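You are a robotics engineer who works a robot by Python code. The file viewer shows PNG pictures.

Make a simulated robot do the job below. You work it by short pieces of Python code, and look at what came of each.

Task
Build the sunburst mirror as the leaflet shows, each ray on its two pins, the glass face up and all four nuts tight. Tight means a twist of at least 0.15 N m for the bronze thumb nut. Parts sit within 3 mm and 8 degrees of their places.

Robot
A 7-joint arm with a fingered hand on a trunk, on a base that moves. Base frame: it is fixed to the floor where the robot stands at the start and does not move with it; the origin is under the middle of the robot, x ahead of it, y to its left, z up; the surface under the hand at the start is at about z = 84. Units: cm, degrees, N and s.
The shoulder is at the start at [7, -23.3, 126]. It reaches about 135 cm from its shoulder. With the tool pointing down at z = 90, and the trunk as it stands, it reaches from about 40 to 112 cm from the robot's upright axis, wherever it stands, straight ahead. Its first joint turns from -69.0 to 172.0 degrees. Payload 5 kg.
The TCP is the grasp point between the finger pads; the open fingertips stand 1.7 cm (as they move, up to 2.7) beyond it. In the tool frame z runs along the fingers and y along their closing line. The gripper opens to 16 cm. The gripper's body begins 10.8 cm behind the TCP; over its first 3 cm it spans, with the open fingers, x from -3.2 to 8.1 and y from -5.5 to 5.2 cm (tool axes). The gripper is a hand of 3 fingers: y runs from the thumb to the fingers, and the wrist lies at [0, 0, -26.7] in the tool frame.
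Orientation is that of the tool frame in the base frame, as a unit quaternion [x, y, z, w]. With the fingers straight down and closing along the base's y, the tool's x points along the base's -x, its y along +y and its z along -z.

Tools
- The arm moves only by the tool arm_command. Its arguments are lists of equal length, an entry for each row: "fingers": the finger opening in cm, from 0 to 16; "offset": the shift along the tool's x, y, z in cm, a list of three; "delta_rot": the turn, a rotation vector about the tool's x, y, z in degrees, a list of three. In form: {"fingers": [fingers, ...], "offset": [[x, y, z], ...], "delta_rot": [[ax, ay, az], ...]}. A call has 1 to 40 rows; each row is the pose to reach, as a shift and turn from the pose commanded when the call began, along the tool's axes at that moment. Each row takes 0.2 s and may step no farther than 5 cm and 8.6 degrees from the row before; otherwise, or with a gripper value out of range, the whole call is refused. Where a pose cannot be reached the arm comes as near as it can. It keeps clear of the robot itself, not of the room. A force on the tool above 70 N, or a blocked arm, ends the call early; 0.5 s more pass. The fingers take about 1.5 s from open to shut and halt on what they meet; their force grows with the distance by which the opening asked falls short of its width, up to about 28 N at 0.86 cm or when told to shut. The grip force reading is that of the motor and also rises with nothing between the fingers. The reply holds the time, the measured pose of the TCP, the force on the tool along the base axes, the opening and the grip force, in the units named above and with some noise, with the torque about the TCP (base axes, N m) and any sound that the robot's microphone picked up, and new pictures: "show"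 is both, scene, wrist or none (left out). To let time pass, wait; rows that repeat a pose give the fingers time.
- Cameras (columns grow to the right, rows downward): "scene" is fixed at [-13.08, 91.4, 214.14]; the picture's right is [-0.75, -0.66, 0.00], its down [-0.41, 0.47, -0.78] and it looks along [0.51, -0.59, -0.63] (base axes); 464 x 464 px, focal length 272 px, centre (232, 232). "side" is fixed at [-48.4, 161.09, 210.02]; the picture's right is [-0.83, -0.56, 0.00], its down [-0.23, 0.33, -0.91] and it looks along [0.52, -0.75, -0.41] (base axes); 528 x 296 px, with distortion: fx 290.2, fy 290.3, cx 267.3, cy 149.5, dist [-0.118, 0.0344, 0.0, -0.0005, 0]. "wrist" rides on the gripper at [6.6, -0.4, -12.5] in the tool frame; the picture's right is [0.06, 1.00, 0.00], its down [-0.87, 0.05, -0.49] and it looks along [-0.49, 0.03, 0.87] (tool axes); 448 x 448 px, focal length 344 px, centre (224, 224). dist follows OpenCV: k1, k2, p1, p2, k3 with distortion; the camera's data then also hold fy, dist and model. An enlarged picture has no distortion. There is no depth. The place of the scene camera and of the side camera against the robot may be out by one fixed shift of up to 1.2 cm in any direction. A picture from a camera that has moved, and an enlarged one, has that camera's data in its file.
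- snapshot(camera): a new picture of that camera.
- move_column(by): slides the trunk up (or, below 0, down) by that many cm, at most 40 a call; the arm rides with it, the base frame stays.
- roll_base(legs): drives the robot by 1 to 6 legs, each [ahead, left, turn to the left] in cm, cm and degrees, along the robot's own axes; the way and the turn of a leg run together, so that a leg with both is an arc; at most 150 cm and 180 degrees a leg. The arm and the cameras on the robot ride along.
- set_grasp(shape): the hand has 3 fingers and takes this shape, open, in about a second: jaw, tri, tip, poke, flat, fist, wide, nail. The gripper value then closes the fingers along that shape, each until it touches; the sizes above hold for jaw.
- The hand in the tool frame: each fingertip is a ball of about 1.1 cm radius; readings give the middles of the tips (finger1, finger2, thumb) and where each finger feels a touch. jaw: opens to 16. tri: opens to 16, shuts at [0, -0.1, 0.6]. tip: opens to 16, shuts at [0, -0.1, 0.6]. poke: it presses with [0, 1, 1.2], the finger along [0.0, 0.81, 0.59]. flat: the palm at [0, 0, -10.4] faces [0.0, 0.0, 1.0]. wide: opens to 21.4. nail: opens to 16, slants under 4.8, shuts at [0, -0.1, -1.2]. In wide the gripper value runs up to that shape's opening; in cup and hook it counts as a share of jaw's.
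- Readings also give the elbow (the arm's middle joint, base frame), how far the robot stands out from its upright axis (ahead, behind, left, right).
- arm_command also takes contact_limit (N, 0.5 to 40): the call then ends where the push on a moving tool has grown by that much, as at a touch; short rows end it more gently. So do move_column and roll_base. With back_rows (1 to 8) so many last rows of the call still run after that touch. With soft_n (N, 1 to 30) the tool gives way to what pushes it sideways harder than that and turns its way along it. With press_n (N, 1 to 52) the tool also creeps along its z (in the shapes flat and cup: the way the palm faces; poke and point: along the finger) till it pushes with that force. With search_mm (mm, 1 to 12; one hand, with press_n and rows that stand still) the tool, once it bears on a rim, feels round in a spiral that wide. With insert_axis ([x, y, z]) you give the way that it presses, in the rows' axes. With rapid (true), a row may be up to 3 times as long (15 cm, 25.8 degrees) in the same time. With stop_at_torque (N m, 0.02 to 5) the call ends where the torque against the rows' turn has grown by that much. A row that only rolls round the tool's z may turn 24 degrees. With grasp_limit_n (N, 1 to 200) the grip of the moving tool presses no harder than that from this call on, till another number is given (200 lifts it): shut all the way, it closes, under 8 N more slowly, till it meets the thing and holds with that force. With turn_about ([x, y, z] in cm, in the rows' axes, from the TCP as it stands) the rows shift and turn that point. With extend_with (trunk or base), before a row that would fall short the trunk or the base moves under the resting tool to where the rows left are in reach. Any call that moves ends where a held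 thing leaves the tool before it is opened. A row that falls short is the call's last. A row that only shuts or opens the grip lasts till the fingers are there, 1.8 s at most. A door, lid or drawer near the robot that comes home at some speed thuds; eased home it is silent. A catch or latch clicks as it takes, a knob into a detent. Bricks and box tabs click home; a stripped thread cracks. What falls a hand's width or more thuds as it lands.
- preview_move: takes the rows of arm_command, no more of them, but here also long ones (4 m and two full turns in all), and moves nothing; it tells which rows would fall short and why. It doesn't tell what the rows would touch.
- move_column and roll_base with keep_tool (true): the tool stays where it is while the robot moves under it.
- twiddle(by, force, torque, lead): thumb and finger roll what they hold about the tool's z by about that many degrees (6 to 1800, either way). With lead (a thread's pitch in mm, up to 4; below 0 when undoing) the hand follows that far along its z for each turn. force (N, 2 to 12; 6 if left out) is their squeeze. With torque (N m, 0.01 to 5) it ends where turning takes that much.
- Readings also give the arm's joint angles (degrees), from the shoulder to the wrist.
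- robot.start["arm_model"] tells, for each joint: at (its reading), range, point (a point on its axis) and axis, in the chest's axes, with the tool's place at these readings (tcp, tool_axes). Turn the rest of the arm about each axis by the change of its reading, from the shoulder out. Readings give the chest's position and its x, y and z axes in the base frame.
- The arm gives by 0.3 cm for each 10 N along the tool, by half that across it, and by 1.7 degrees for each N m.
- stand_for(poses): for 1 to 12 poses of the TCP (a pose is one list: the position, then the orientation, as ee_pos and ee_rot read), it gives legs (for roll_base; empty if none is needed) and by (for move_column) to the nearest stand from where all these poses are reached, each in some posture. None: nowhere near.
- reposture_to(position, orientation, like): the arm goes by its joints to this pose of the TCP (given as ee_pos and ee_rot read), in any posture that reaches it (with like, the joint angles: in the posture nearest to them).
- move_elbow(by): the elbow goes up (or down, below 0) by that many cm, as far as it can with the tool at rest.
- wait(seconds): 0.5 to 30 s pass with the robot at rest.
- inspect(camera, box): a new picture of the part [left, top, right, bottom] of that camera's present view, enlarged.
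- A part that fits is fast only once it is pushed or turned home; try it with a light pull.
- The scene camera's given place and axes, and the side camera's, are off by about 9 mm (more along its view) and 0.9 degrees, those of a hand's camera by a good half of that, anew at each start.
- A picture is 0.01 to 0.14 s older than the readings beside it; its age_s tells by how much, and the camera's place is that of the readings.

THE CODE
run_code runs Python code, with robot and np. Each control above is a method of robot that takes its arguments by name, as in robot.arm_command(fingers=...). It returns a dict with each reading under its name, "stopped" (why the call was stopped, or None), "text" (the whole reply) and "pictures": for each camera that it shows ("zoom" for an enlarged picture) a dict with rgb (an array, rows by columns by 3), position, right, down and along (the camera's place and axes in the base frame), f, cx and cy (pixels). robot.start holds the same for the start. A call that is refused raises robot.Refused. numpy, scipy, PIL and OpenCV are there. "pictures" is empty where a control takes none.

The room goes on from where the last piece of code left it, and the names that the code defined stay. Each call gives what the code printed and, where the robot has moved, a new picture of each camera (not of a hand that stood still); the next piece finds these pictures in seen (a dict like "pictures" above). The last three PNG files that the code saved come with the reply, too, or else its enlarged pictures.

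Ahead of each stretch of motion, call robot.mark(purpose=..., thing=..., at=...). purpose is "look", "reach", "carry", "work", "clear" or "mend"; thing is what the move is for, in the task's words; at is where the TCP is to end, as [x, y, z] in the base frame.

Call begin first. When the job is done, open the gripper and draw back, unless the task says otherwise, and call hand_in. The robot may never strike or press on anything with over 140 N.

Request:
begin()

```text
The code runs in /workdir/runs/start0.
t: 0.0
ee_pos: [78.71, -14.73, 107.91]
ee_rot: [0.0, 1.0, 0.001, 0.0]
ft_force: [0.1, -0.5, -0.2]
wrist_torque: [0.02, 0.02, 0.0]
opening: 16.0
grasp_force: 0.1
shape: jaw
fingertips: [[1.48, 9.06, 0.64], [-1.58, 8.99, 0.69], [-0.04, -9.25, 0.55]]
joint angles: [115.7, 30.8, -106.9, 98.1, -83.8, 20.9, 65.1]
elbow: [52.07, -48.89, 146.97]
trunk travel left (down, up): [-65.0, 29.0]
robot x, y, heading: [-0.06, 0.09, 0.0]
stands out: [84.8, 28.0, 28.0, 58.6]
chest position: [0.59, -0.31, 126.0]
chest axes: [[1.0, 0.0, -0.0049], [0.0, 1.0, 0.0034], [0.0049, -0.0034, 1.0]]
at 0 s; pictures: scene, wrist, side
```

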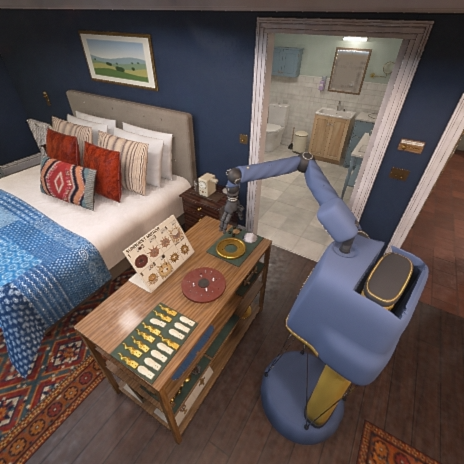

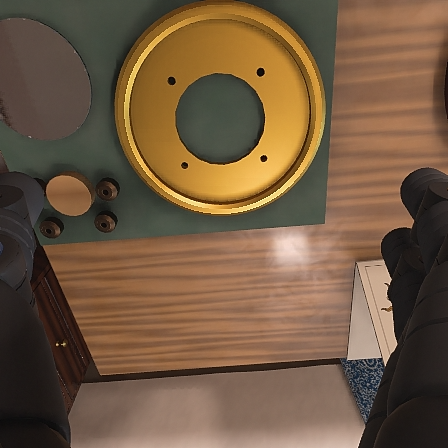

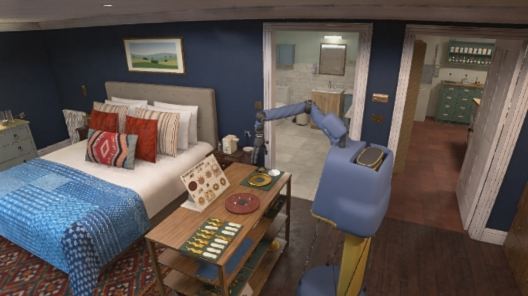

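```python
import os
from PIL import Image
print(robot.start.keys())
print(robot.start['arm_model'])
for k,v in robot.start['pictures'].items(): print(k,{a:b for a,b in v.items() if a!='rgb'})
def zoom(cam,box,name=None):
    r=robot.inspect(camera=cam,box=box)
    p=r['pictures']['zoom']
    if name: Image.fromarray(p['rgb']).save(name)
    return p
z1=zoom('scene',[118,210,200,292],'a.png')
z2=zoom('scene',[108,298,200,390],'b.png')
z3=zoom('scene',[175,225,265,315],'c.png')
print({a:b for a,b in z1.items() if a!='rgb'}, z1['rgb'].shape)
```

```text
dict_keys(['stopped', 'text', 't', 'ee_pos', 'ee_rot', 'ft_force', 'wrist_torque', 'opening', 'grasp_force', 'shape', 'fingertips', 'joint angles', 'elbow', 'trunk travel left (down, up)', 'robot x, y, heading', 'stands out', 'chest position', 'chest axes', 'pictures', 'arm_model'])
{'at': [115.65, 30.84, -106.89, 98.1, -83.78, 20.89, 65.15], 'range': [[-66.0, 170.0], [-23.0, 147.0], [-147.0, 147.0], [2.0, 144.0], [-84.0, 84.0], [-115.0, 115.0], [-172.0, 172.0]], 'point': [[6.39, -14.1, 0.13], [6.39, -22.9, 0.16], [19.4, -31.51, 6.52], [51.89, -48.52, 21.16], [74.32, -12.44, 18.2], [77.45, -13.9, 9.44], [77.5, -13.93, 3.94]], 'axis': [[0.0, -1.0, 0.0034], [0.4373, -0.003, -0.8993], [0.7722, -0.5114, 0.3772], [-0.2845, 0.2526, 0.9248], [0.8445, -0.3905, 0.3664], [0.4203, 0.9074, -0.0015], [0.0089, -0.0058, -0.9999]], 'slides': [False, False, False, False, False, False, False], 'tcp': [77.69, -14.06, -17.23], 'tool_axes': [[-1.0, 0.0, -0.0089], [0.0, 1.0, -0.0058], [0.0089, -0.0058, -0.9999]]}
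scene {'position': array([-13.08,  91.4 , 214.14]), 'right': array([-0.7515, -0.6597,  0.    ]), 'down': array([-0.413 ,  0.4705, -0.7798]), 'along': array([ 0.5144, -0.586 , -0.6261]), 'f': 272.5, 'cx': 232.0, 'cy': 232.0, 'age_s': 0.032}
wrist {'position': array([ 72.12, -15.27, 120.2 ]), 'right': array([-0.0613,  0.9982,  0.0012]), 'down': array([0.8698, 0.0529, 0.4905]), 'along': array([ 0.4895,  0.0312, -0.8714]), 'f': 343.5, 'cx': 224.0, 'cy': 224.0, 'age_s': 0.047}
side {'position': array([-48.4 , 161.09, 210.02]), 'right': array([-0.8256, -0.5642,  0.    ]), 'down': array([-0.2289,  0.3349, -0.914 ]), 'along': array([ 0.5157, -0.7546, -0.4057]), 'f': 290.2, 'cx': 267.3, 'cy': 149.5, 'fy': 290.3, 'dist': array([-0.118 ,  0.0344,  0.    , -0.0005,  0.    ]), 'model': 'radial', 'age_s': 0.022}
{'position': array([-13.08,  91.4 , 214.14]), 'right': array([-0.7515, -0.6597,  0.    ]), 'down': array([-0.413 ,  0.4705, -0.7798]), 'along': array([ 0.5144, -0.586 , -0.6261]), 'f': 1542.1, 'cx': 645.1, 'cy': 124.5, 'age_s': 0.032} (464, 464, 3)
at 0 s; pictures: a.png, b.png, c.png
```

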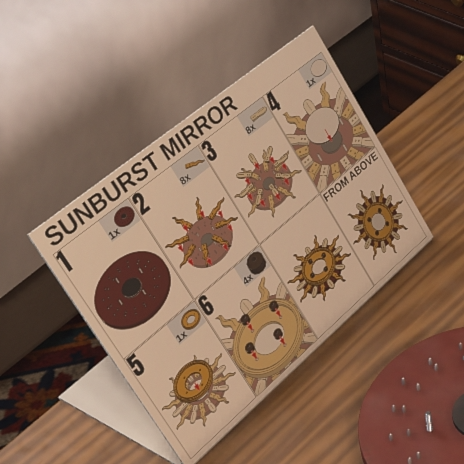

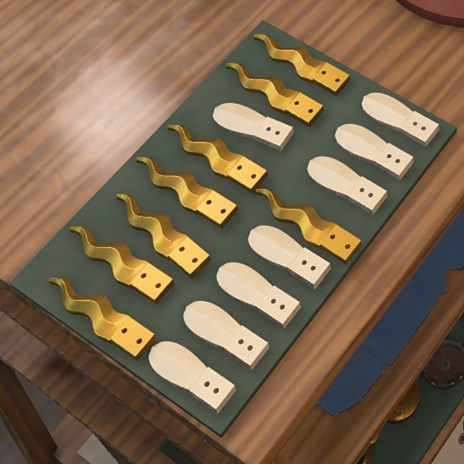

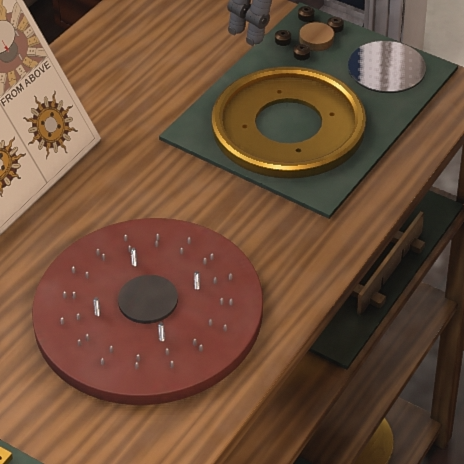

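```python
import cv2
z=zoom('scene',[120,212,197,289])
im=z['rgb']; print(im.shape)
def proj(p,P):
    d=np.asarray(P,float)-p['position']
    x=d@p['right'];y=d@p['down'];zz=d@p['along']
    return np.stack([p['cx']+p['f']*x/zz,p['cy']+p['f']*y/zz],-1)
def ray(p,u,v):
    d=p['along']+p['right']*(u-p['cx'])/p['f']+p['down']*(v-p['cy'])/p['f']
    return d/np.linalg.norm(d)
def bp(p,u,v,h):
    d=ray(p,u,v); t=(h-p['position'][2])/d[2]
    return p['position']+t*d
# corners in z1
c=np.array([[28,235],[313,26],[433,238],[180,465]],float)
c2=np.array([proj(z,p['position']+100*ray(p,*x)) for p in [z1] for x in c])
H=cv2.getPerspectiveTransform(c2.astype(np.float32),np.array([[0,0],[1400,0],[1400,1000],[0,1000]],np.float32))
out=cv2.warpPerspective(im,H,(1400,1000),flags=cv2.INTER_CUBIC)
Image.fromarray(out).save('a.png')
zs=zoom('side',[175,150,235,215],'b.png')
print(zs['rgb'].shape)
```

```text
(464, 464, 3)
(296, 528, 3)
at 0 s; pictures: a.png, b.png
```

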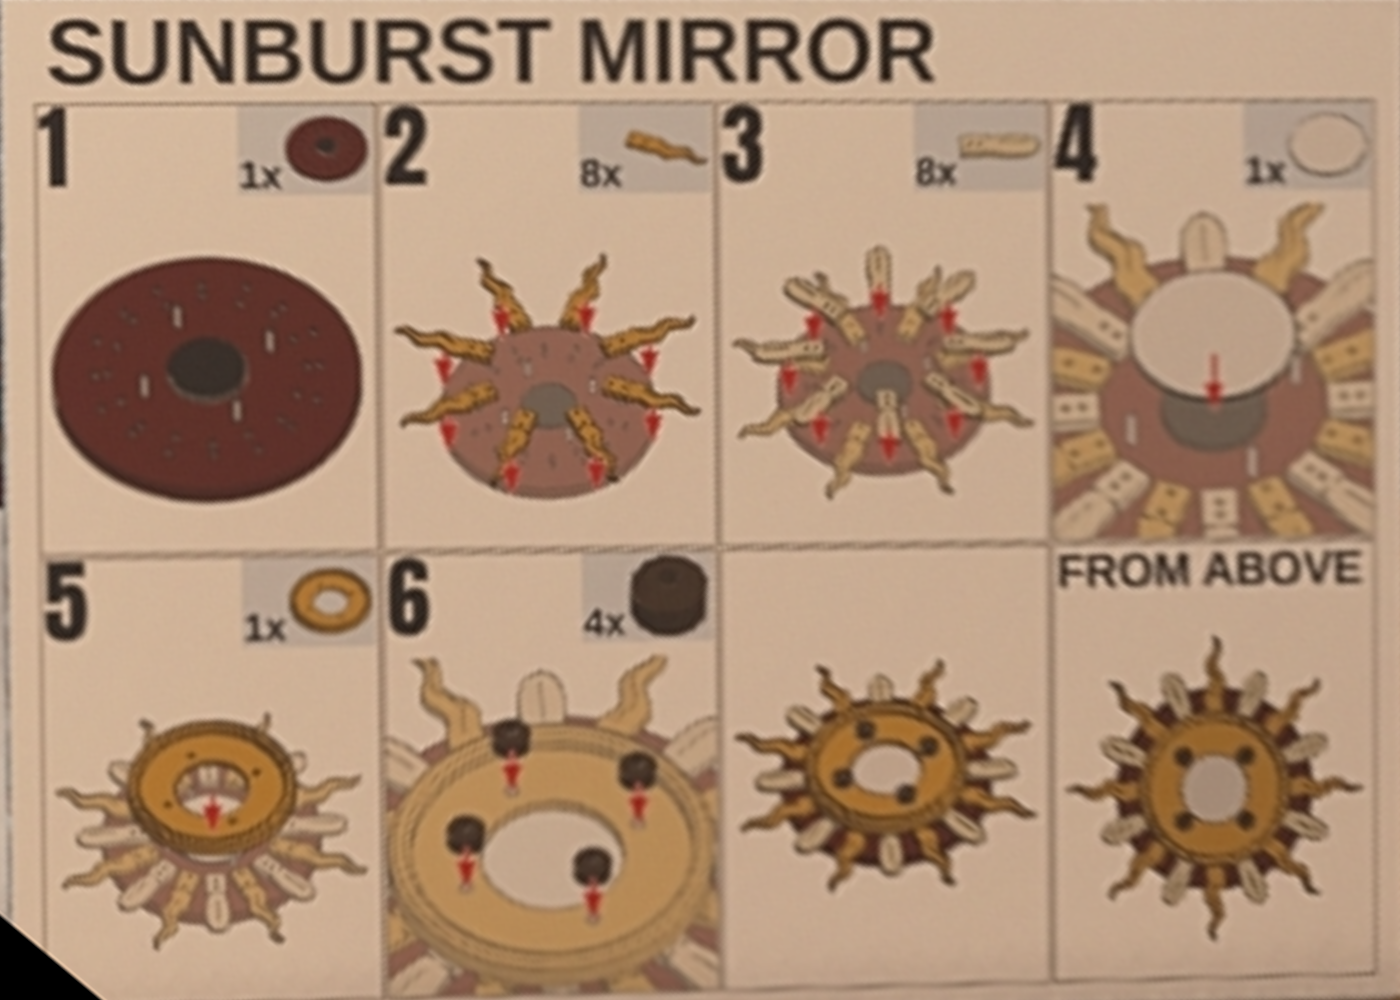

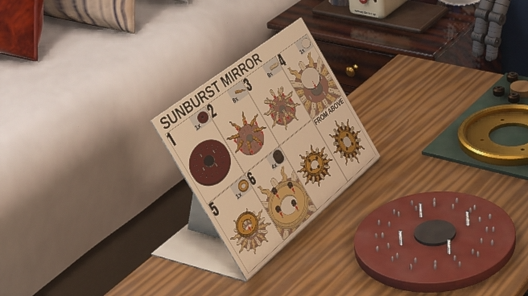

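```python
def up(p,name,s=2):
    Image.fromarray(cv2.resize(p['rgb'],None,fx=s,fy=s,interpolation=cv2.INTER_CUBIC)).save(name)
zw1=zoom('wrist',[0,130,130,260]); up(zw1,'a.png')
zw2=zoom('wrist',[0,0,330,330]); up(zw2,'b.png')
zc=zoom('scene',[200,215,270,285]); up(zc,'c.png')
print(zw1['rgb'].shape)
```

```text
(448, 448, 3)
at 0 s; pictures: a.png, b.png, c.png
```

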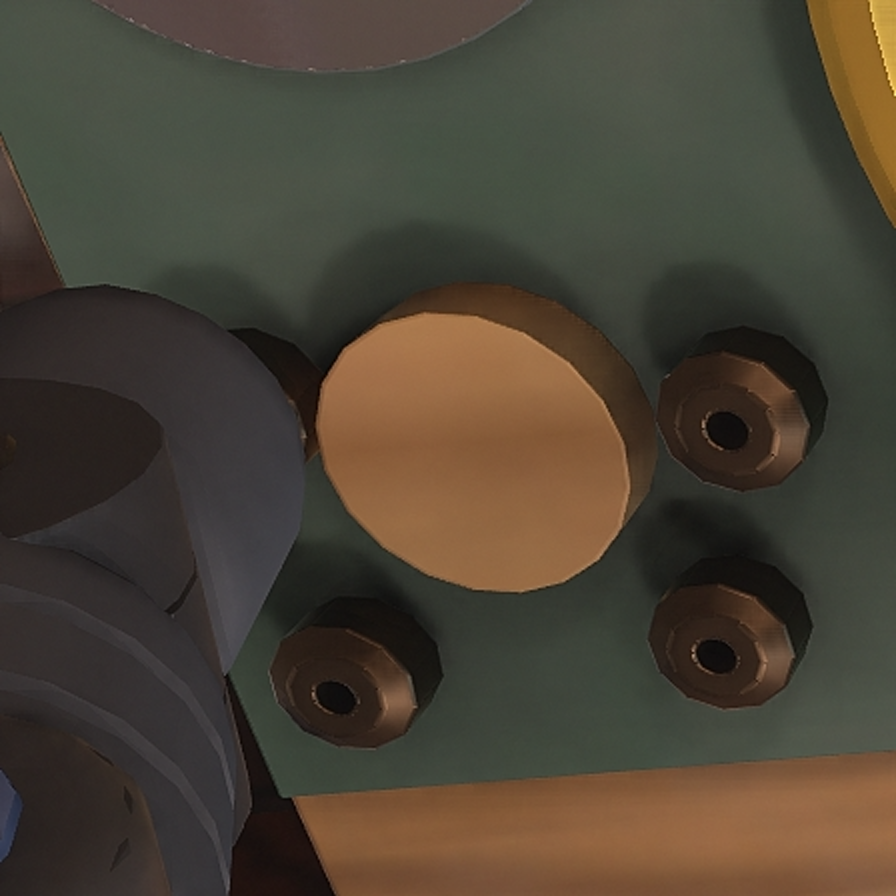

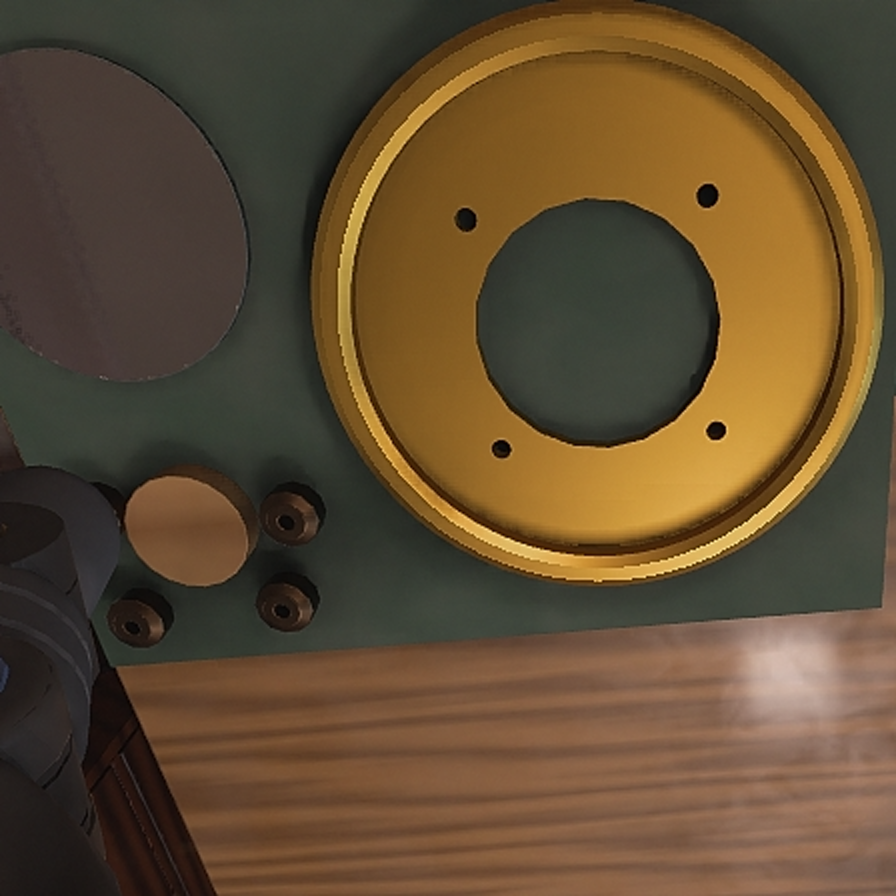

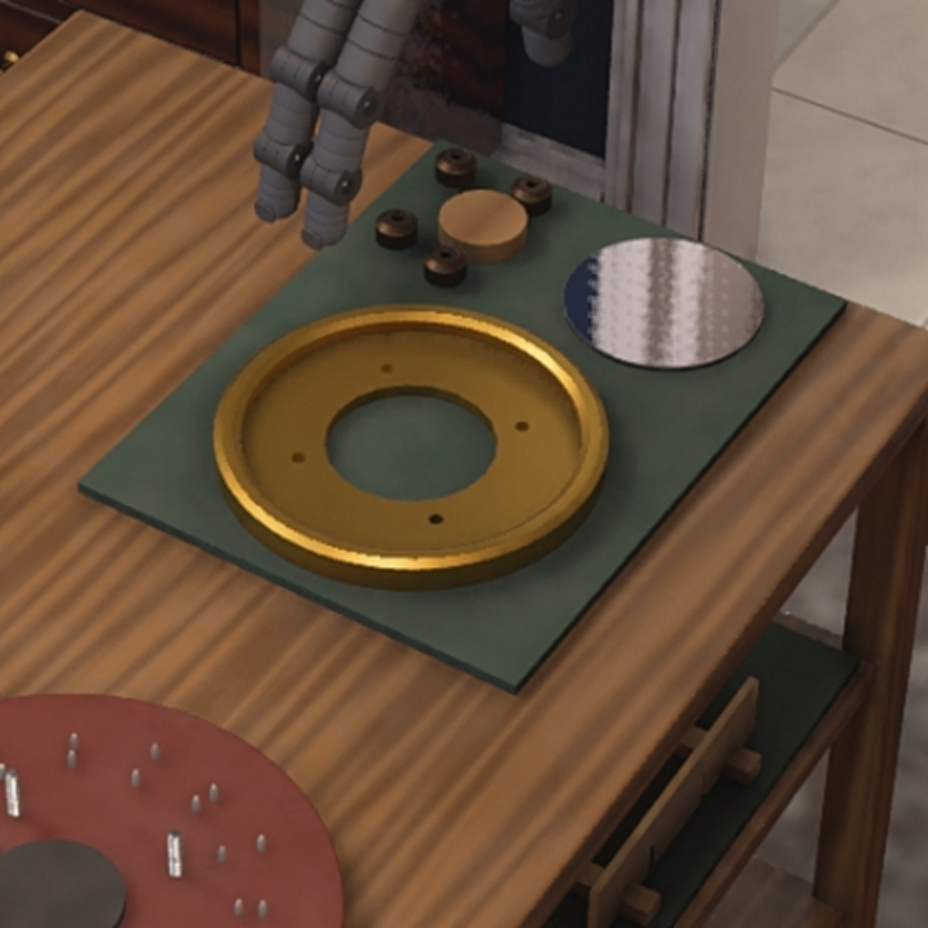

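```python
def ortho(p,x0,x1,y0,y1,h,s):
    # image: up = +x, left = +y
    xs=np.arange(x1,x0,-1/s); ys=np.arange(y1,y0,-1/s)
    X,Y=np.meshgrid(xs,ys,indexing='ij')
    P=np.stack([X,Y,np.full_like(X,h)],-1)
    uv=proj(p,P).astype(np.float32)
    return cv2.remap(p['rgb'],uv[...,0]-0.5,uv[...,1]-0.5,cv2.INTER_CUBIC)
def grid(im,x0,x1,y0,y1,s,step=5):
    im=im.copy()
    for x in np.arange(np.ceil(x0/step)*step,x1,step):
        r=int(round((x1-x)*s)); cv2.line(im,(0,r),(12,r),(255,255,0),1); cv2.putText(im,'%g'%x,(13,r+4),0,0.4,(255,255,0),1)
        for y in np.arange(np.ceil(y0/step)*step,y1,step):
            c=int(round((y1-y)*s)); cv2.circle(im,(c,r),1,(0,255,255),-1)
    for y in np.arange(np.ceil(y0/step)*step,y1,step):
        c=int(round((y1-y)*s)); cv2.line(im,(c,0),(c,12),(255,255,0),1); cv2.putText(im,'%g'%y,(c-8,24),0,0.4,(255,255,0),1)
    return im
zt=zoom('scene',[65,200,285,420])
o=ortho(zt,45,115,-50,95,84,9)
Image.fromarray(grid(o,45,115,-50,95,9)).save('a.png')
zr=zoom('scene',[112,302,198,388]); 
o=ortho(zr,50,90,35,85,85,22)
Image.fromarray(grid(o,50,90,35,85,22)).save('b.png')
zp=zoom('scene',[173,254,233,314]); 
o=ortho(zp,52,88,0,36,85.5,28)
Image.fromarray(grid(o,52,88,0,36,28)).save('c.png')
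```

```text
at 0 s; pictures: a.png, b.png, c.png
```

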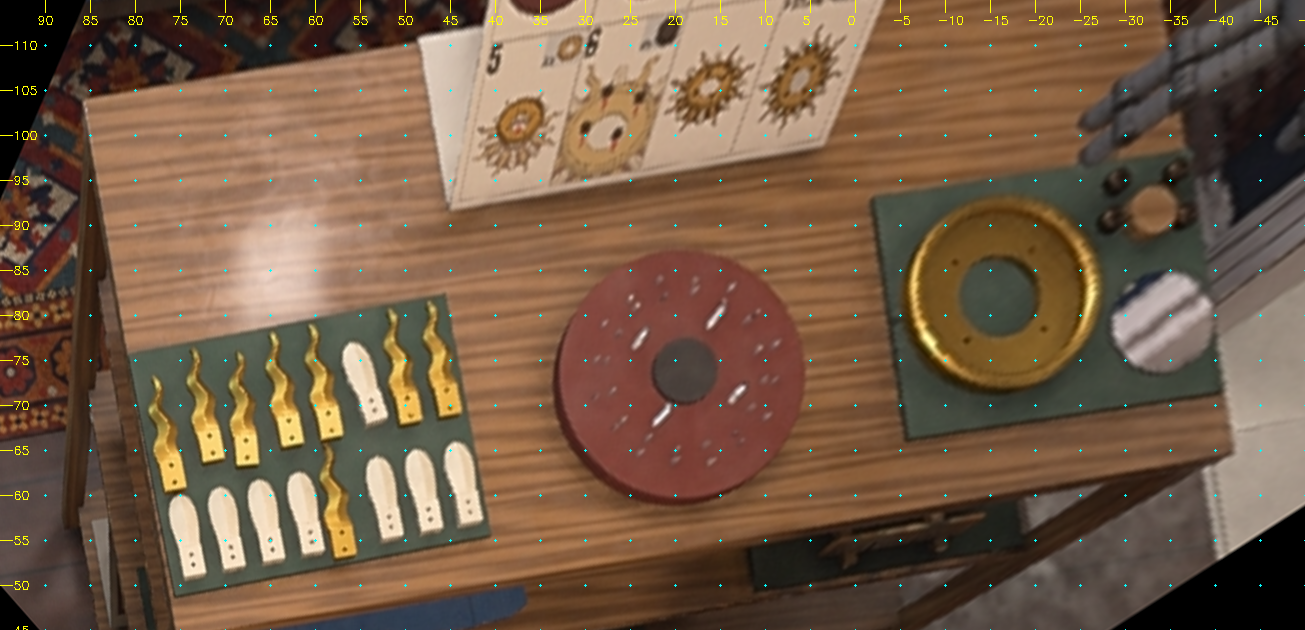

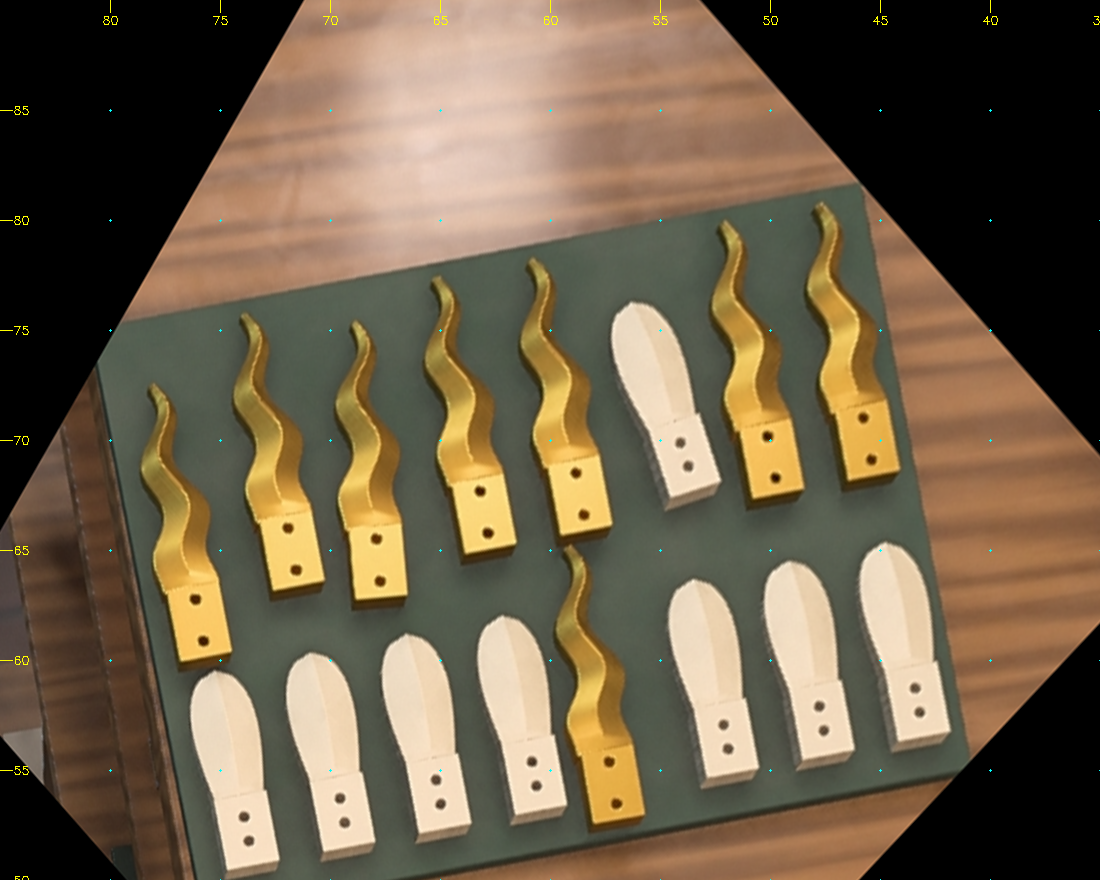

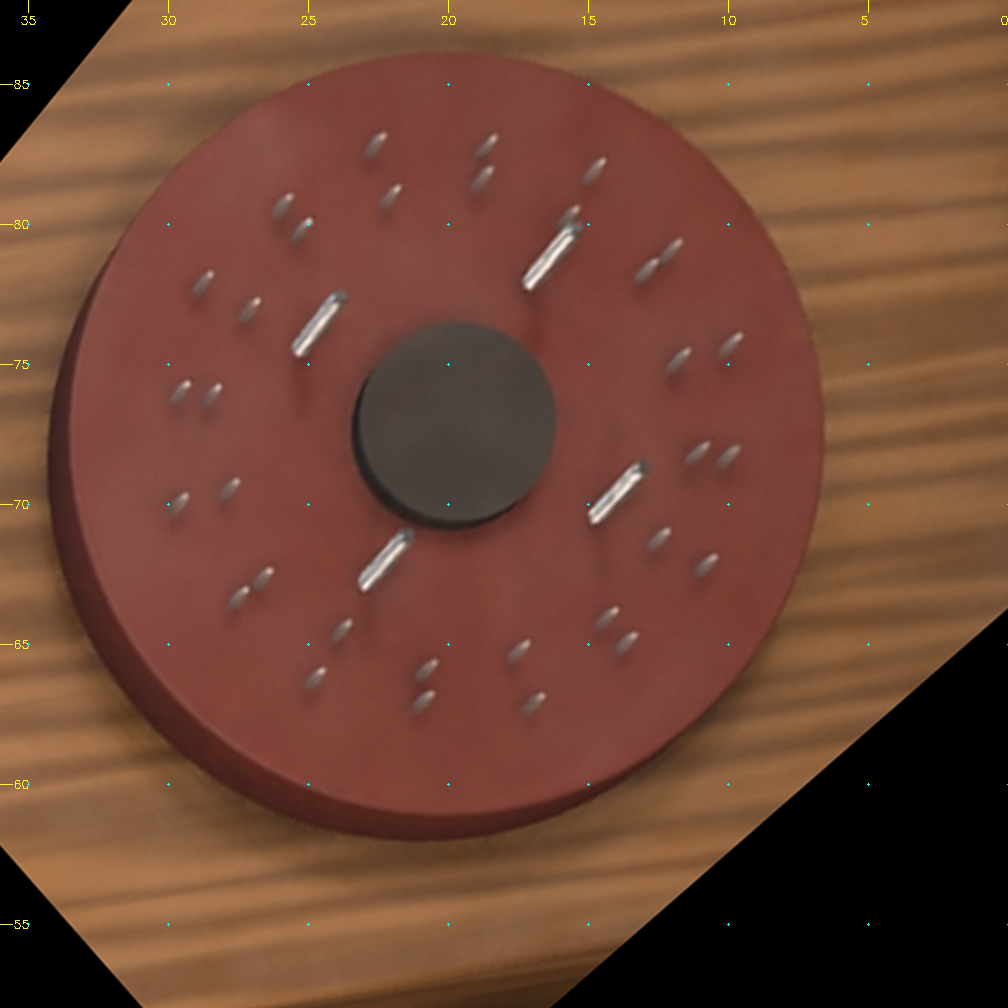

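```python
from scipy.spatial.transform import Rotation as Rot
np.set_printoptions(precision=3,suppress=True,linewidth=160)
for i in range(4):
    r=robot.snapshot(camera='wrist'); p=r['pictures']['wrist']
    print(p['position'],p['right'],p['along'],p['age_s'])
print(r.keys()); print(r['text'])
def Rdown(yaw):
    return Rot.from_euler('z',yaw,degrees=True)*Rot.from_quat([0,1,0,0])
poses=[[60,76,86]+list(Rdown(10).as_quat()),[56,74,86]+list(Rdown(10).as_quat()),[60,44,86]+list(Rdown(10).as_quat()),[86,20,87]+list(Rdown(0).as_quat()),[59,20,87]+list(Rdown(180).as_quat()),[72,7,87]+list(Rdown(-90).as_quat()),[72,33,87]+list(Rdown(90).as_quat())]
print(robot.stand_for(poses=poses)['text'])
poses2=poses+[[92,-33,86]+list(Rdown(0).as_quat()),[78,-33,86]+list(Rdown(0).as_quat())]
print(robot.stand_for(poses=poses2)['text'])
```

```text
[ 72.12 -15.27 120.2 ] [-0.061  0.998  0.001] [ 0.489  0.031 -0.871] 0.047
[ 72.12 -15.27 120.2 ] [-0.061  0.998  0.001] [ 0.489  0.031 -0.871] 0.047
[ 72.12 -15.27 120.2 ] [-0.061  0.998  0.001] [ 0.489  0.031 -0.871] 0.047
[ 72.12 -15.27 120.2 ] [-0.061  0.998  0.001] [ 0.489  0.031 -0.871] 0.047
dict_keys(['stopped', 'text', 'taken', 'pictures'])
taken
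legs: [[7.5, 22.5, 0.0], [0.0, 0.0, 15.0]]
by: 0.0
legs: [[7.5, 22.5, 0.0], [0.0, 0.0, 15.0]]
by: 0.0
at 0 s; pictures: scene, wrist, side
```

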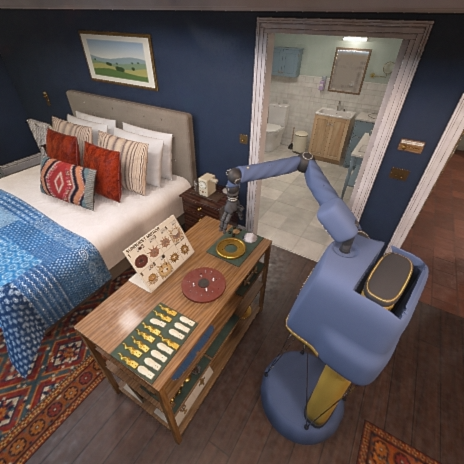

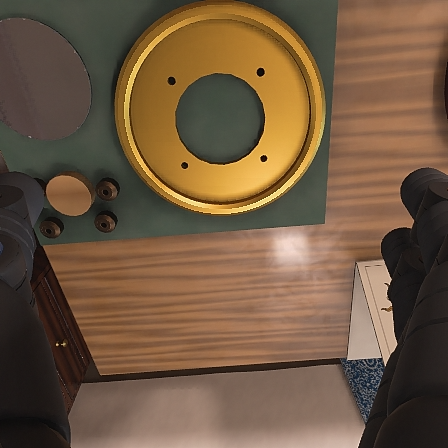

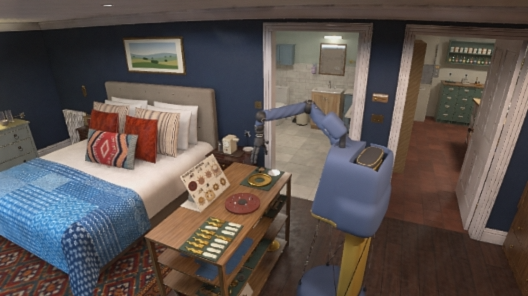

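```python
from scipy.optimize import least_squares
AM=robot.start['arm_model']
q0=np.array(AM['at']); PT=np.array(AM['point']); AX=np.array(AM['axis']); AX/=np.linalg.norm(AX,axis=1)[:,None]
RNG=np.array(AM['range'])
def fk(q):
    R=np.eye(3); t=np.zeros(3); pts=[]
    for i in range(7):
        Ri=Rot.from_rotvec(AX[i]*np.radians(q[i]-q0[i])).as_matrix()
        pts.append(R@PT[i]+t)
        t=R@(PT[i]-Ri@PT[i])+t; R=R@Ri
    return R@np.array(AM['tcp'])+t, R@np.array(AM['tool_axes']).T, np.array(pts)
def ik(P,yaw,base,qi,zc=126,free7=True):
    Rb=Rot.from_euler('z',base[2],degrees=True).as_matrix()
    Pc=Rb.T@(np.array(P)-np.array([base[0]+0.6,base[1]-0.3,zc])); Rc=Rb.T@Rdown(yaw).as_matrix()
    lo=RNG[:,0].copy(); hi=RNG[:,1].copy()
    if free7: lo[6]=-720; hi[6]=720
    def f(q):
        p,R,_=fk(q)
        return np.r_[p-Pc,50*Rot.from_matrix(R.T@Rc).as_rotvec(),0.002*(q-qi)[:6]]
    s=least_squares(f,np.clip(qi,lo+.01,hi-.01),bounds=(lo,hi))
    return s.x,np.linalg.norm(s.fun[:6])
for base in [(0,30,10),(5,35,10),(5,25,15),(0,45,0)]:
    print(base)
    for P,yaw in [((64,76,86),10),((56,74,86),10),((60,44,86),10),((60,44,96),10),((73,48,86),10),((86,20,88),0),((59,20,88),0),((59,20,96),0),((72,7,88),0),((72,33,88),0),((92,-33,86),0),((78,-33,86),0)]:
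        q,e=ik(P,yaw,base,q0); print('  ',P,q.round(0),round(e,2))
```

```text
(0, 30, 10)
   (64, 76, 86) [  99.  -15. -109.   72.  -72.   15.   88.] 0.0
   (56, 74, 86) [ 100.  -13. -107.   85.  -72.   11.   98.] 0.0
   (60, 44, 86) [ 100.   18. -109.  115.  -72.    3.   96.] 0.0
   (60, 44, 96) [ 107.   19. -104.  117.  -75.   11.   97.] 0.0
   (73, 48, 86) [ 100.   14. -110.   95.  -72.    8.   81.] 0.0
   (86, 20, 88) [ 103.   36. -114.   92.  -73.   10.   65.] 0.0
   (59, 20, 88) [ 105.   45. -113.  131.  -74.    0.   94.] 0.0
   (59, 20, 96) [ 111.   46. -109.  132.  -77.    9.   95.] 0.0
   (72, 7, 88) [ 106.   55. -116.  115.  -75.    4.   68.] 0.0
   (72, 33, 88) [ 102.   29. -111.  108.  -73.    6.   87.] 0.0
   (92, -33, 86) [ 102.   59. -121.   60.  -75.   16.   11.] 0.0
   (78, -33, 86) [ 108.   75. -119.   85.  -79.    6.   19.] 0.0
(5, 35, 10)
   (64, 76, 86) [ 100.   -9. -107.   86.  -72.   11.   96.] 0.0
   (56, 74, 86) [ 100.   -9. -106.   97.  -71.    8.  106.] 0.0
   (60, 44, 86) [ 101.   22. -109.  125.  -72.    0.  101.] 0.0
   (60, 44, 96) [ 108.   23. -104.  127.  -75.   10.  102.] 0.0
   (73, 48, 86) [ 100.   20. -110.  106.  -72.    5.   86.] 0.0
   (86, 20, 88) [ 104.   43. -114.  101.  -74.    7.   67.] 0.0
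   (59, 20, 88) [ 105.   51. -114.  138.  -75.   -2.   95.] 0.0
   (59, 20, 96) [ 113.   52. -109.  140.  -78.    8.   97.] 0.0
   (72, 7, 88) [ 108.   62. -117.  121.  -77.    2.   67.] 0.0
   (72, 33, 88) [ 103.   35. -111.  117.  -73.    4.   91.] 0.0
   (92, -33, 86) [ 104.   65. -121.   64.  -76.   13.    9.] 0.0
   (78, -33, 86) [ 109.   82. -118.   87.  -81.    3.   15.] 0.0
(5, 25, 15)
   (64, 76, 86) [  99.  -14. -109.   74.  -72.   15.   94.] 0.0
   (56, 74, 86) [ 100.  -13. -107.   85.  -72.   11.  104.] 0.0
   (60, 44, 86) [ 100.   17. -108.  119.  -72.    2.  105.] 0.0
   (60, 44, 96) [ 108.   18. -103.  121.  -75.   11.  107.] 0.0
   (73, 48, 86) [ 100.   15. -109.  100.  -72.    7.   89.] 0.0
   (86, 20, 88) [ 104.   41. -114.  101.  -73.    7.   74.] 0.0
   (59, 20, 88) [ 104.   44. -112.  138.  -74.   -1.  107.] 0.0
   (59, 20, 96) [ 112.   45. -108.  139.  -77.    8.  108.] 0.0
   (72, 7, 88) [ 107.   59. -116.  124.  -76.    1.   78.] 0.0
   (72, 33, 88) [ 103.   31. -110.  115.  -73.    5.   97.] 0.0
   (92, -33, 86) [ 107.   72. -120.   77.  -77.    8.   20.] 0.0
   (78, -33, 86) [ 109.   87. -115.   98.  -83.    0.   26.] 0.0
(0, 45, 0)
   (64, 76, 86) [ 100.  -10. -107.   87.  -72.   11.   87.] 0.0
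   (56, 74, 86) [ 100.   -8. -106.   99.  -71.    7.   97.] 0.0
   (60, 44, 86) [ 101.   23. -109.  120.  -72.    2.   85.] 0.0
   (60, 44, 96) [ 108.   24. -105.  121.  -75.   11.   87.] 0.0
   (73, 48, 86) [ 100.   17. -110.  100.  -72.    7.   72.] 0.0
   (86, 20, 88) [ 102.   34. -114.   86.  -73.   11.   52.] 0.0
   (59, 20, 88) [ 105.   49. -114.  127.  -74.    1.   76.] 0.0
   (59, 20, 96) [ 112.   50. -110.  129.  -79.    9.   77.] 0.0
   (72, 7, 88) [ 106.   54. -116.  107.  -75.    6.   51.] 0.0
   (72, 33, 88) [ 103.   32. -111.  108.  -73.    6.   75.] 0.0
   (92, -33, 86) [  96.   36. -147.   26.  -65.   49.   -0.] 0.0
   (78, -33, 86) [ 103.   61. -121.   63.  -75.   15.    2.] 0.0
at 0 s; pictures: none, as the robot has not moved
```

```python
def hires(cam='wrist',k=3,box=None):
    W=448 if cam=='wrist' else 464
    if box is None: box=[0,0,W,W]
    x0,y0,x1,y1=[float(b) for b in box]
    t=W/k
    nx=int(np.ceil((x1-x0)/(t*0.96)-0.05)); ny=int(np.ceil((y1-y0)/(t*0.96)-0.05))
    nx=max(nx,1); ny=max(ny,1)
    f0=343.5 if cam=='wrist' else 272.5
    OW=int(round((x1-x0)*k)); OH=int(round((y1-y0)*k))
    out=np.zeros((OH,OW,3),np.float32); wt=np.zeros((OH,OW),np.float32)
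    F=f0*k; CX=(W/2-x0)*k; CY=(W/2-y0)*k
    U,V=np.meshgrid(np.arange(OW)+.5,np.arange(OH)+.5)
    xs=np.linspace(x0,x1-t,nx) if nx>1 else [(x0+x1-t)/2]
    ys=np.linspace(y0,y1-t,ny) if ny>1 else [(y0+y1-t)/2]
    for xa in xs:
        for ya in ys:
            xa=min(max(xa,0),W-t); ya=min(max(ya,0),W-t)
            p=robot.inspect(camera=cam,box=[xa,ya,xa+t,ya+t])['pictures']['zoom']
            u=((U-CX)/F*p['f']+p['cx']).astype(np.float32); v=((V-CY)/F*p['f']+p['cy']).astype(np.float32)
            h,w=p['rgb'].shape[:2]
            m=np.clip(np.minimum(np.minimum(u,w-u),np.minimum(v,h-v)),0,8).astype(np.float32)
            im=cv2.remap(p['rgb'],u-.5,v-.5,cv2.INTER_CUBIC,borderMode=cv2.BORDER_REPLICATE)
            out+=im*m[...,None]; wt+=m
    q={a:b for a,b in p.items() if a!='rgb'}
    q.update(rgb=np.clip(out/np.maximum(wt,1e-6)[...,None],0,255).astype(np.uint8),f=F,cx=CX,cy=CY)
    return q
def save(im,name):
    if isinstance(im,dict): im=im['rgb']
    Image.fromarray(im).save(name)
LAST=robot.start
VIEWS={}
def view(name,k=3,box=None):
    p=hires('wrist',k,box); p['ee_pos']=np.array(LAST['ee_pos']); p['ee_rot']=np.array(LAST['ee_rot']); p['tips']=np.array(LAST['fingertips']); VIEWS[name]=p
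    return p
v=view('start'); save(v,'a.png')
SC0=hires('scene',6,[100,205,275,395]); save(SC0,'b.png')
r=robot.inspect(camera='wrist',box=[100,100,249.33,249.33]); print(r['text']); print({a:b for a,b in r['pictures']['zoom'].items() if a!='rgb'})
```

```text
3.00 times; it has an f, cx and cy of its own
{'position': array([ 72.12, -15.27, 120.2 ]), 'right': array([-0.061,  0.998,  0.001]), 'down': array([0.87 , 0.053, 0.49 ]), 'along': array([ 0.489,  0.031, -0.871]), 'f': 1030.7, 'cx': 372.1, 'cy': 372.1, 'age_s': 0.047}
at 0 s; pictures: a.png, b.png
```

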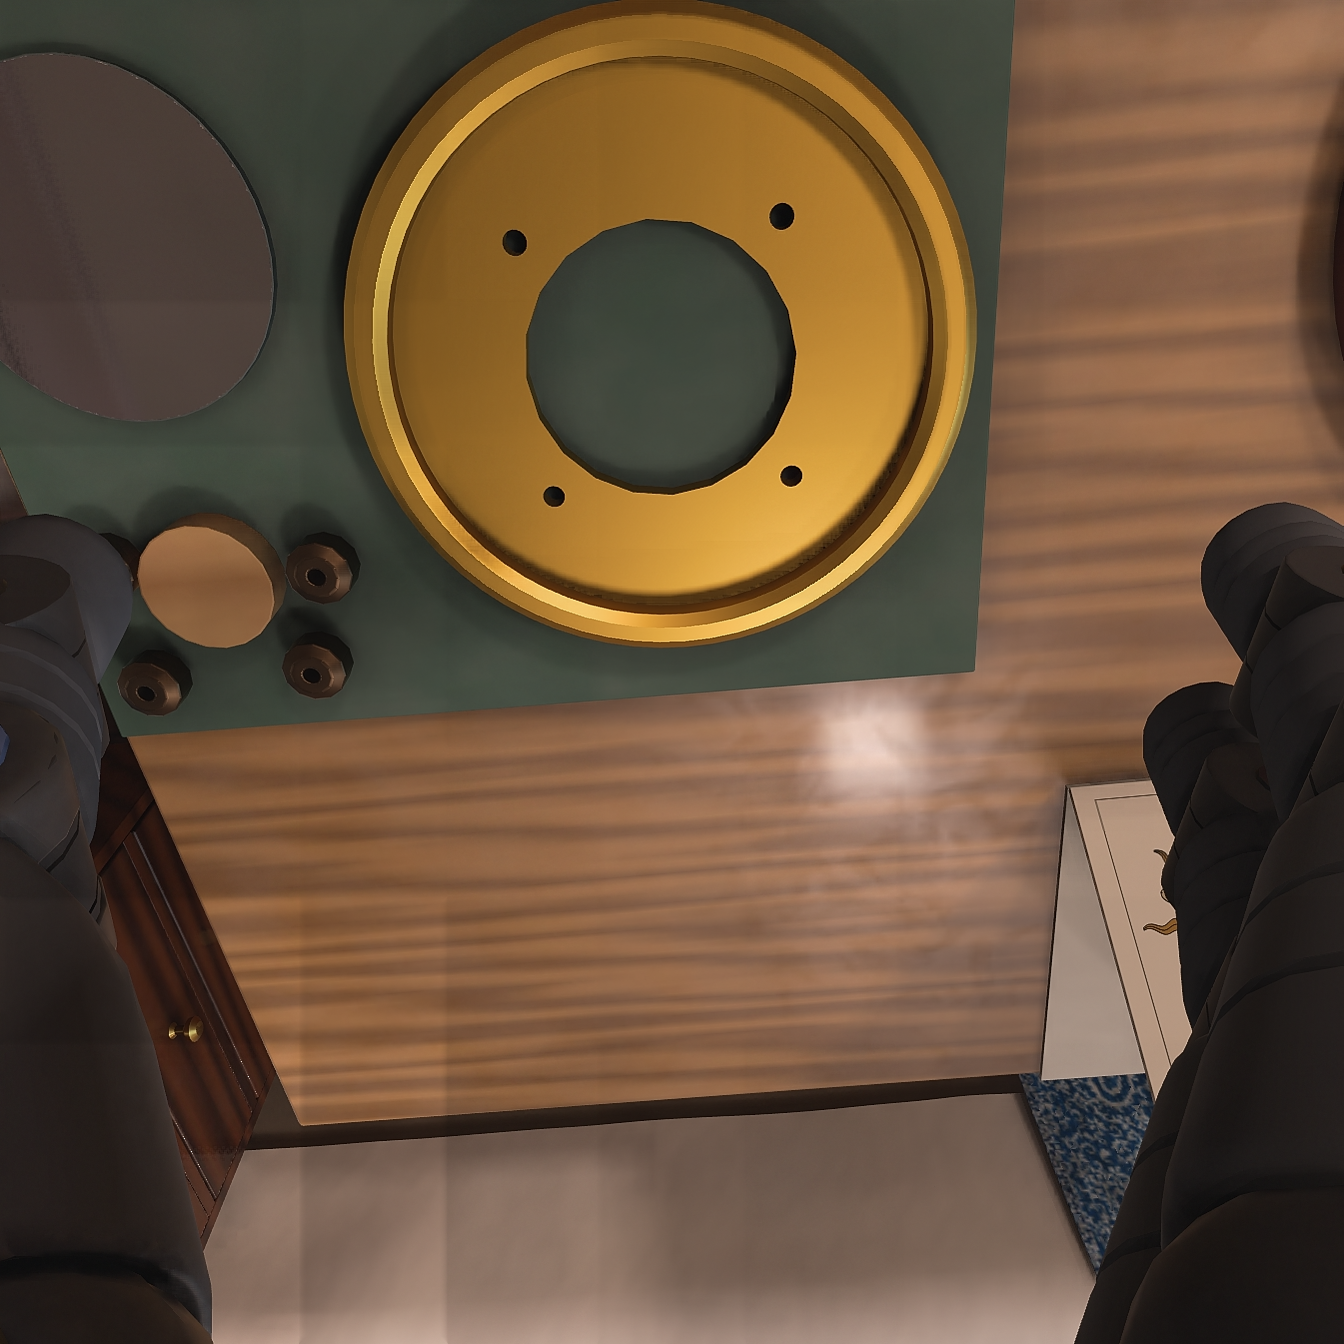

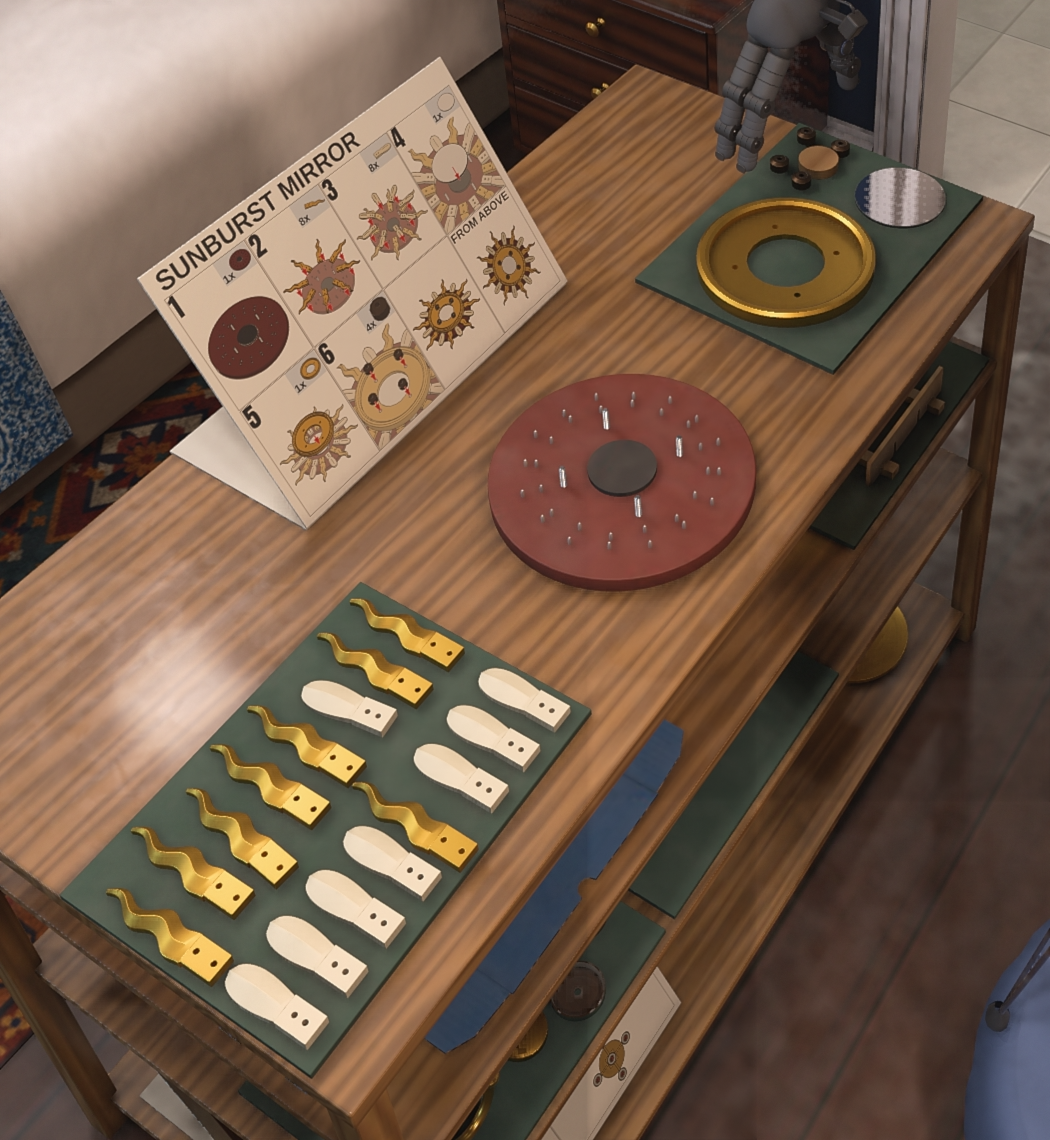

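```python
def show(r,keys=('t','ee_pos','ee_rot','ft_force','wrist_torque','opening','grasp_force','fingertips','joint angles')):
    global LAST
    LAST=r
    print('stopped:',r['stopped']); print(' | '.join('%s %s'%(k,r.get(k)) for k in keys))
robot.mark(purpose='reach',thing='gold ray',at=[73,47,86])
r=robot.roll_base(legs=[[3,33,10]]); LAST=r; print(r['text'])
r=robot.set_grasp(shape='nail'); LAST=r; print(r['text'])
v=view('v1'); save(v,'a.png')
print({a:b for a,b in v.items() if a!='rgb'})
```

```text
t: 2.3
ee_pos: [80.34, 31.88, 107.74]
ee_rot: [-0.087, 0.996, 0.003, 0.0]
ft_force: [0.7, 0.4, -0.2]
wrist_torque: [0.05, 0.04, 0.0]
opening: 16.01
grasp_force: 0.0
shape: jaw
fingertips: [[1.51, 9.01, 0.55], [-1.49, 9.0, 0.58], [-0.04, -9.25, 0.55]]
joint angles: [115.6, 31.0, -106.9, 98.1, -83.8, 20.9, 65.0]
elbow: [60.21, -6.31, 146.75]
trunk travel left (down, up): [-65.0, 29.0]
robot x, y, heading: [0.12, 33.22, 9.7]
stands out: [84.8, 28.0, 28.0, 59.0]
chest position: [0.8, 32.7, 125.94]
chest axes: [[0.9848, 0.1739, -0.0047], [-0.1739, 0.9848, 0.0047], [0.0055, -0.0038, 1.0]]
t: 3.2
ee_pos: [80.39, 32.11, 107.81]
ee_rot: [-0.087, 0.996, 0.002, 0.0]
ft_force: [-0.3, -0.4, -0.5]
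wrist_torque: [-0.01, 0.02, -0.04]
opening: 16.01
grasp_force: 0.0
shape: nail
fingertips: [[1.51, 9.01, 0.55], [-1.49, 9.0, 0.58], [-0.04, -9.25, 0.55]]
joint angles: [115.6, 30.9, -106.9, 98.0, -83.8, 20.9, 65.0]
elbow: [60.66, -5.91, 146.31]
trunk travel left (down, up): [-65.0, 29.0]
robot x, y, heading: [0.34, 32.71, 9.9]
stands out: [84.8, 28.0, 28.0, 58.6]
chest position: [0.79, 32.8, 125.99]
chest axes: [[0.9849, 0.1732, -0.0049], [-0.1732, 0.9849, 0.0033], [0.0054, -0.0024, 1.0]]
{'position': array([ 73.93,  30.48, 120.22]), 'right': array([-0.236,  0.972,  0.003]), 'down': array([0.848, 0.204, 0.489]), 'along': array([ 0.475,  0.118, -0.872]), 'f': 1030.5, 'cx': 672.0, 'cy': 672.0, 'age_s': 0.041, 'ee_pos': array([ 80.39,  32.11, 107.81]), 'ee_rot': array([-0.087,  0.996,  0.002,  0.   ]), 'tips': array([[ 1.51,  9.01,  0.55],
       [-1.49,  9.  ,  0.58],
       [-0.04, -9.25,  0.55]])}
at 3 s; pictures: scene, wrist, side, a.png
```

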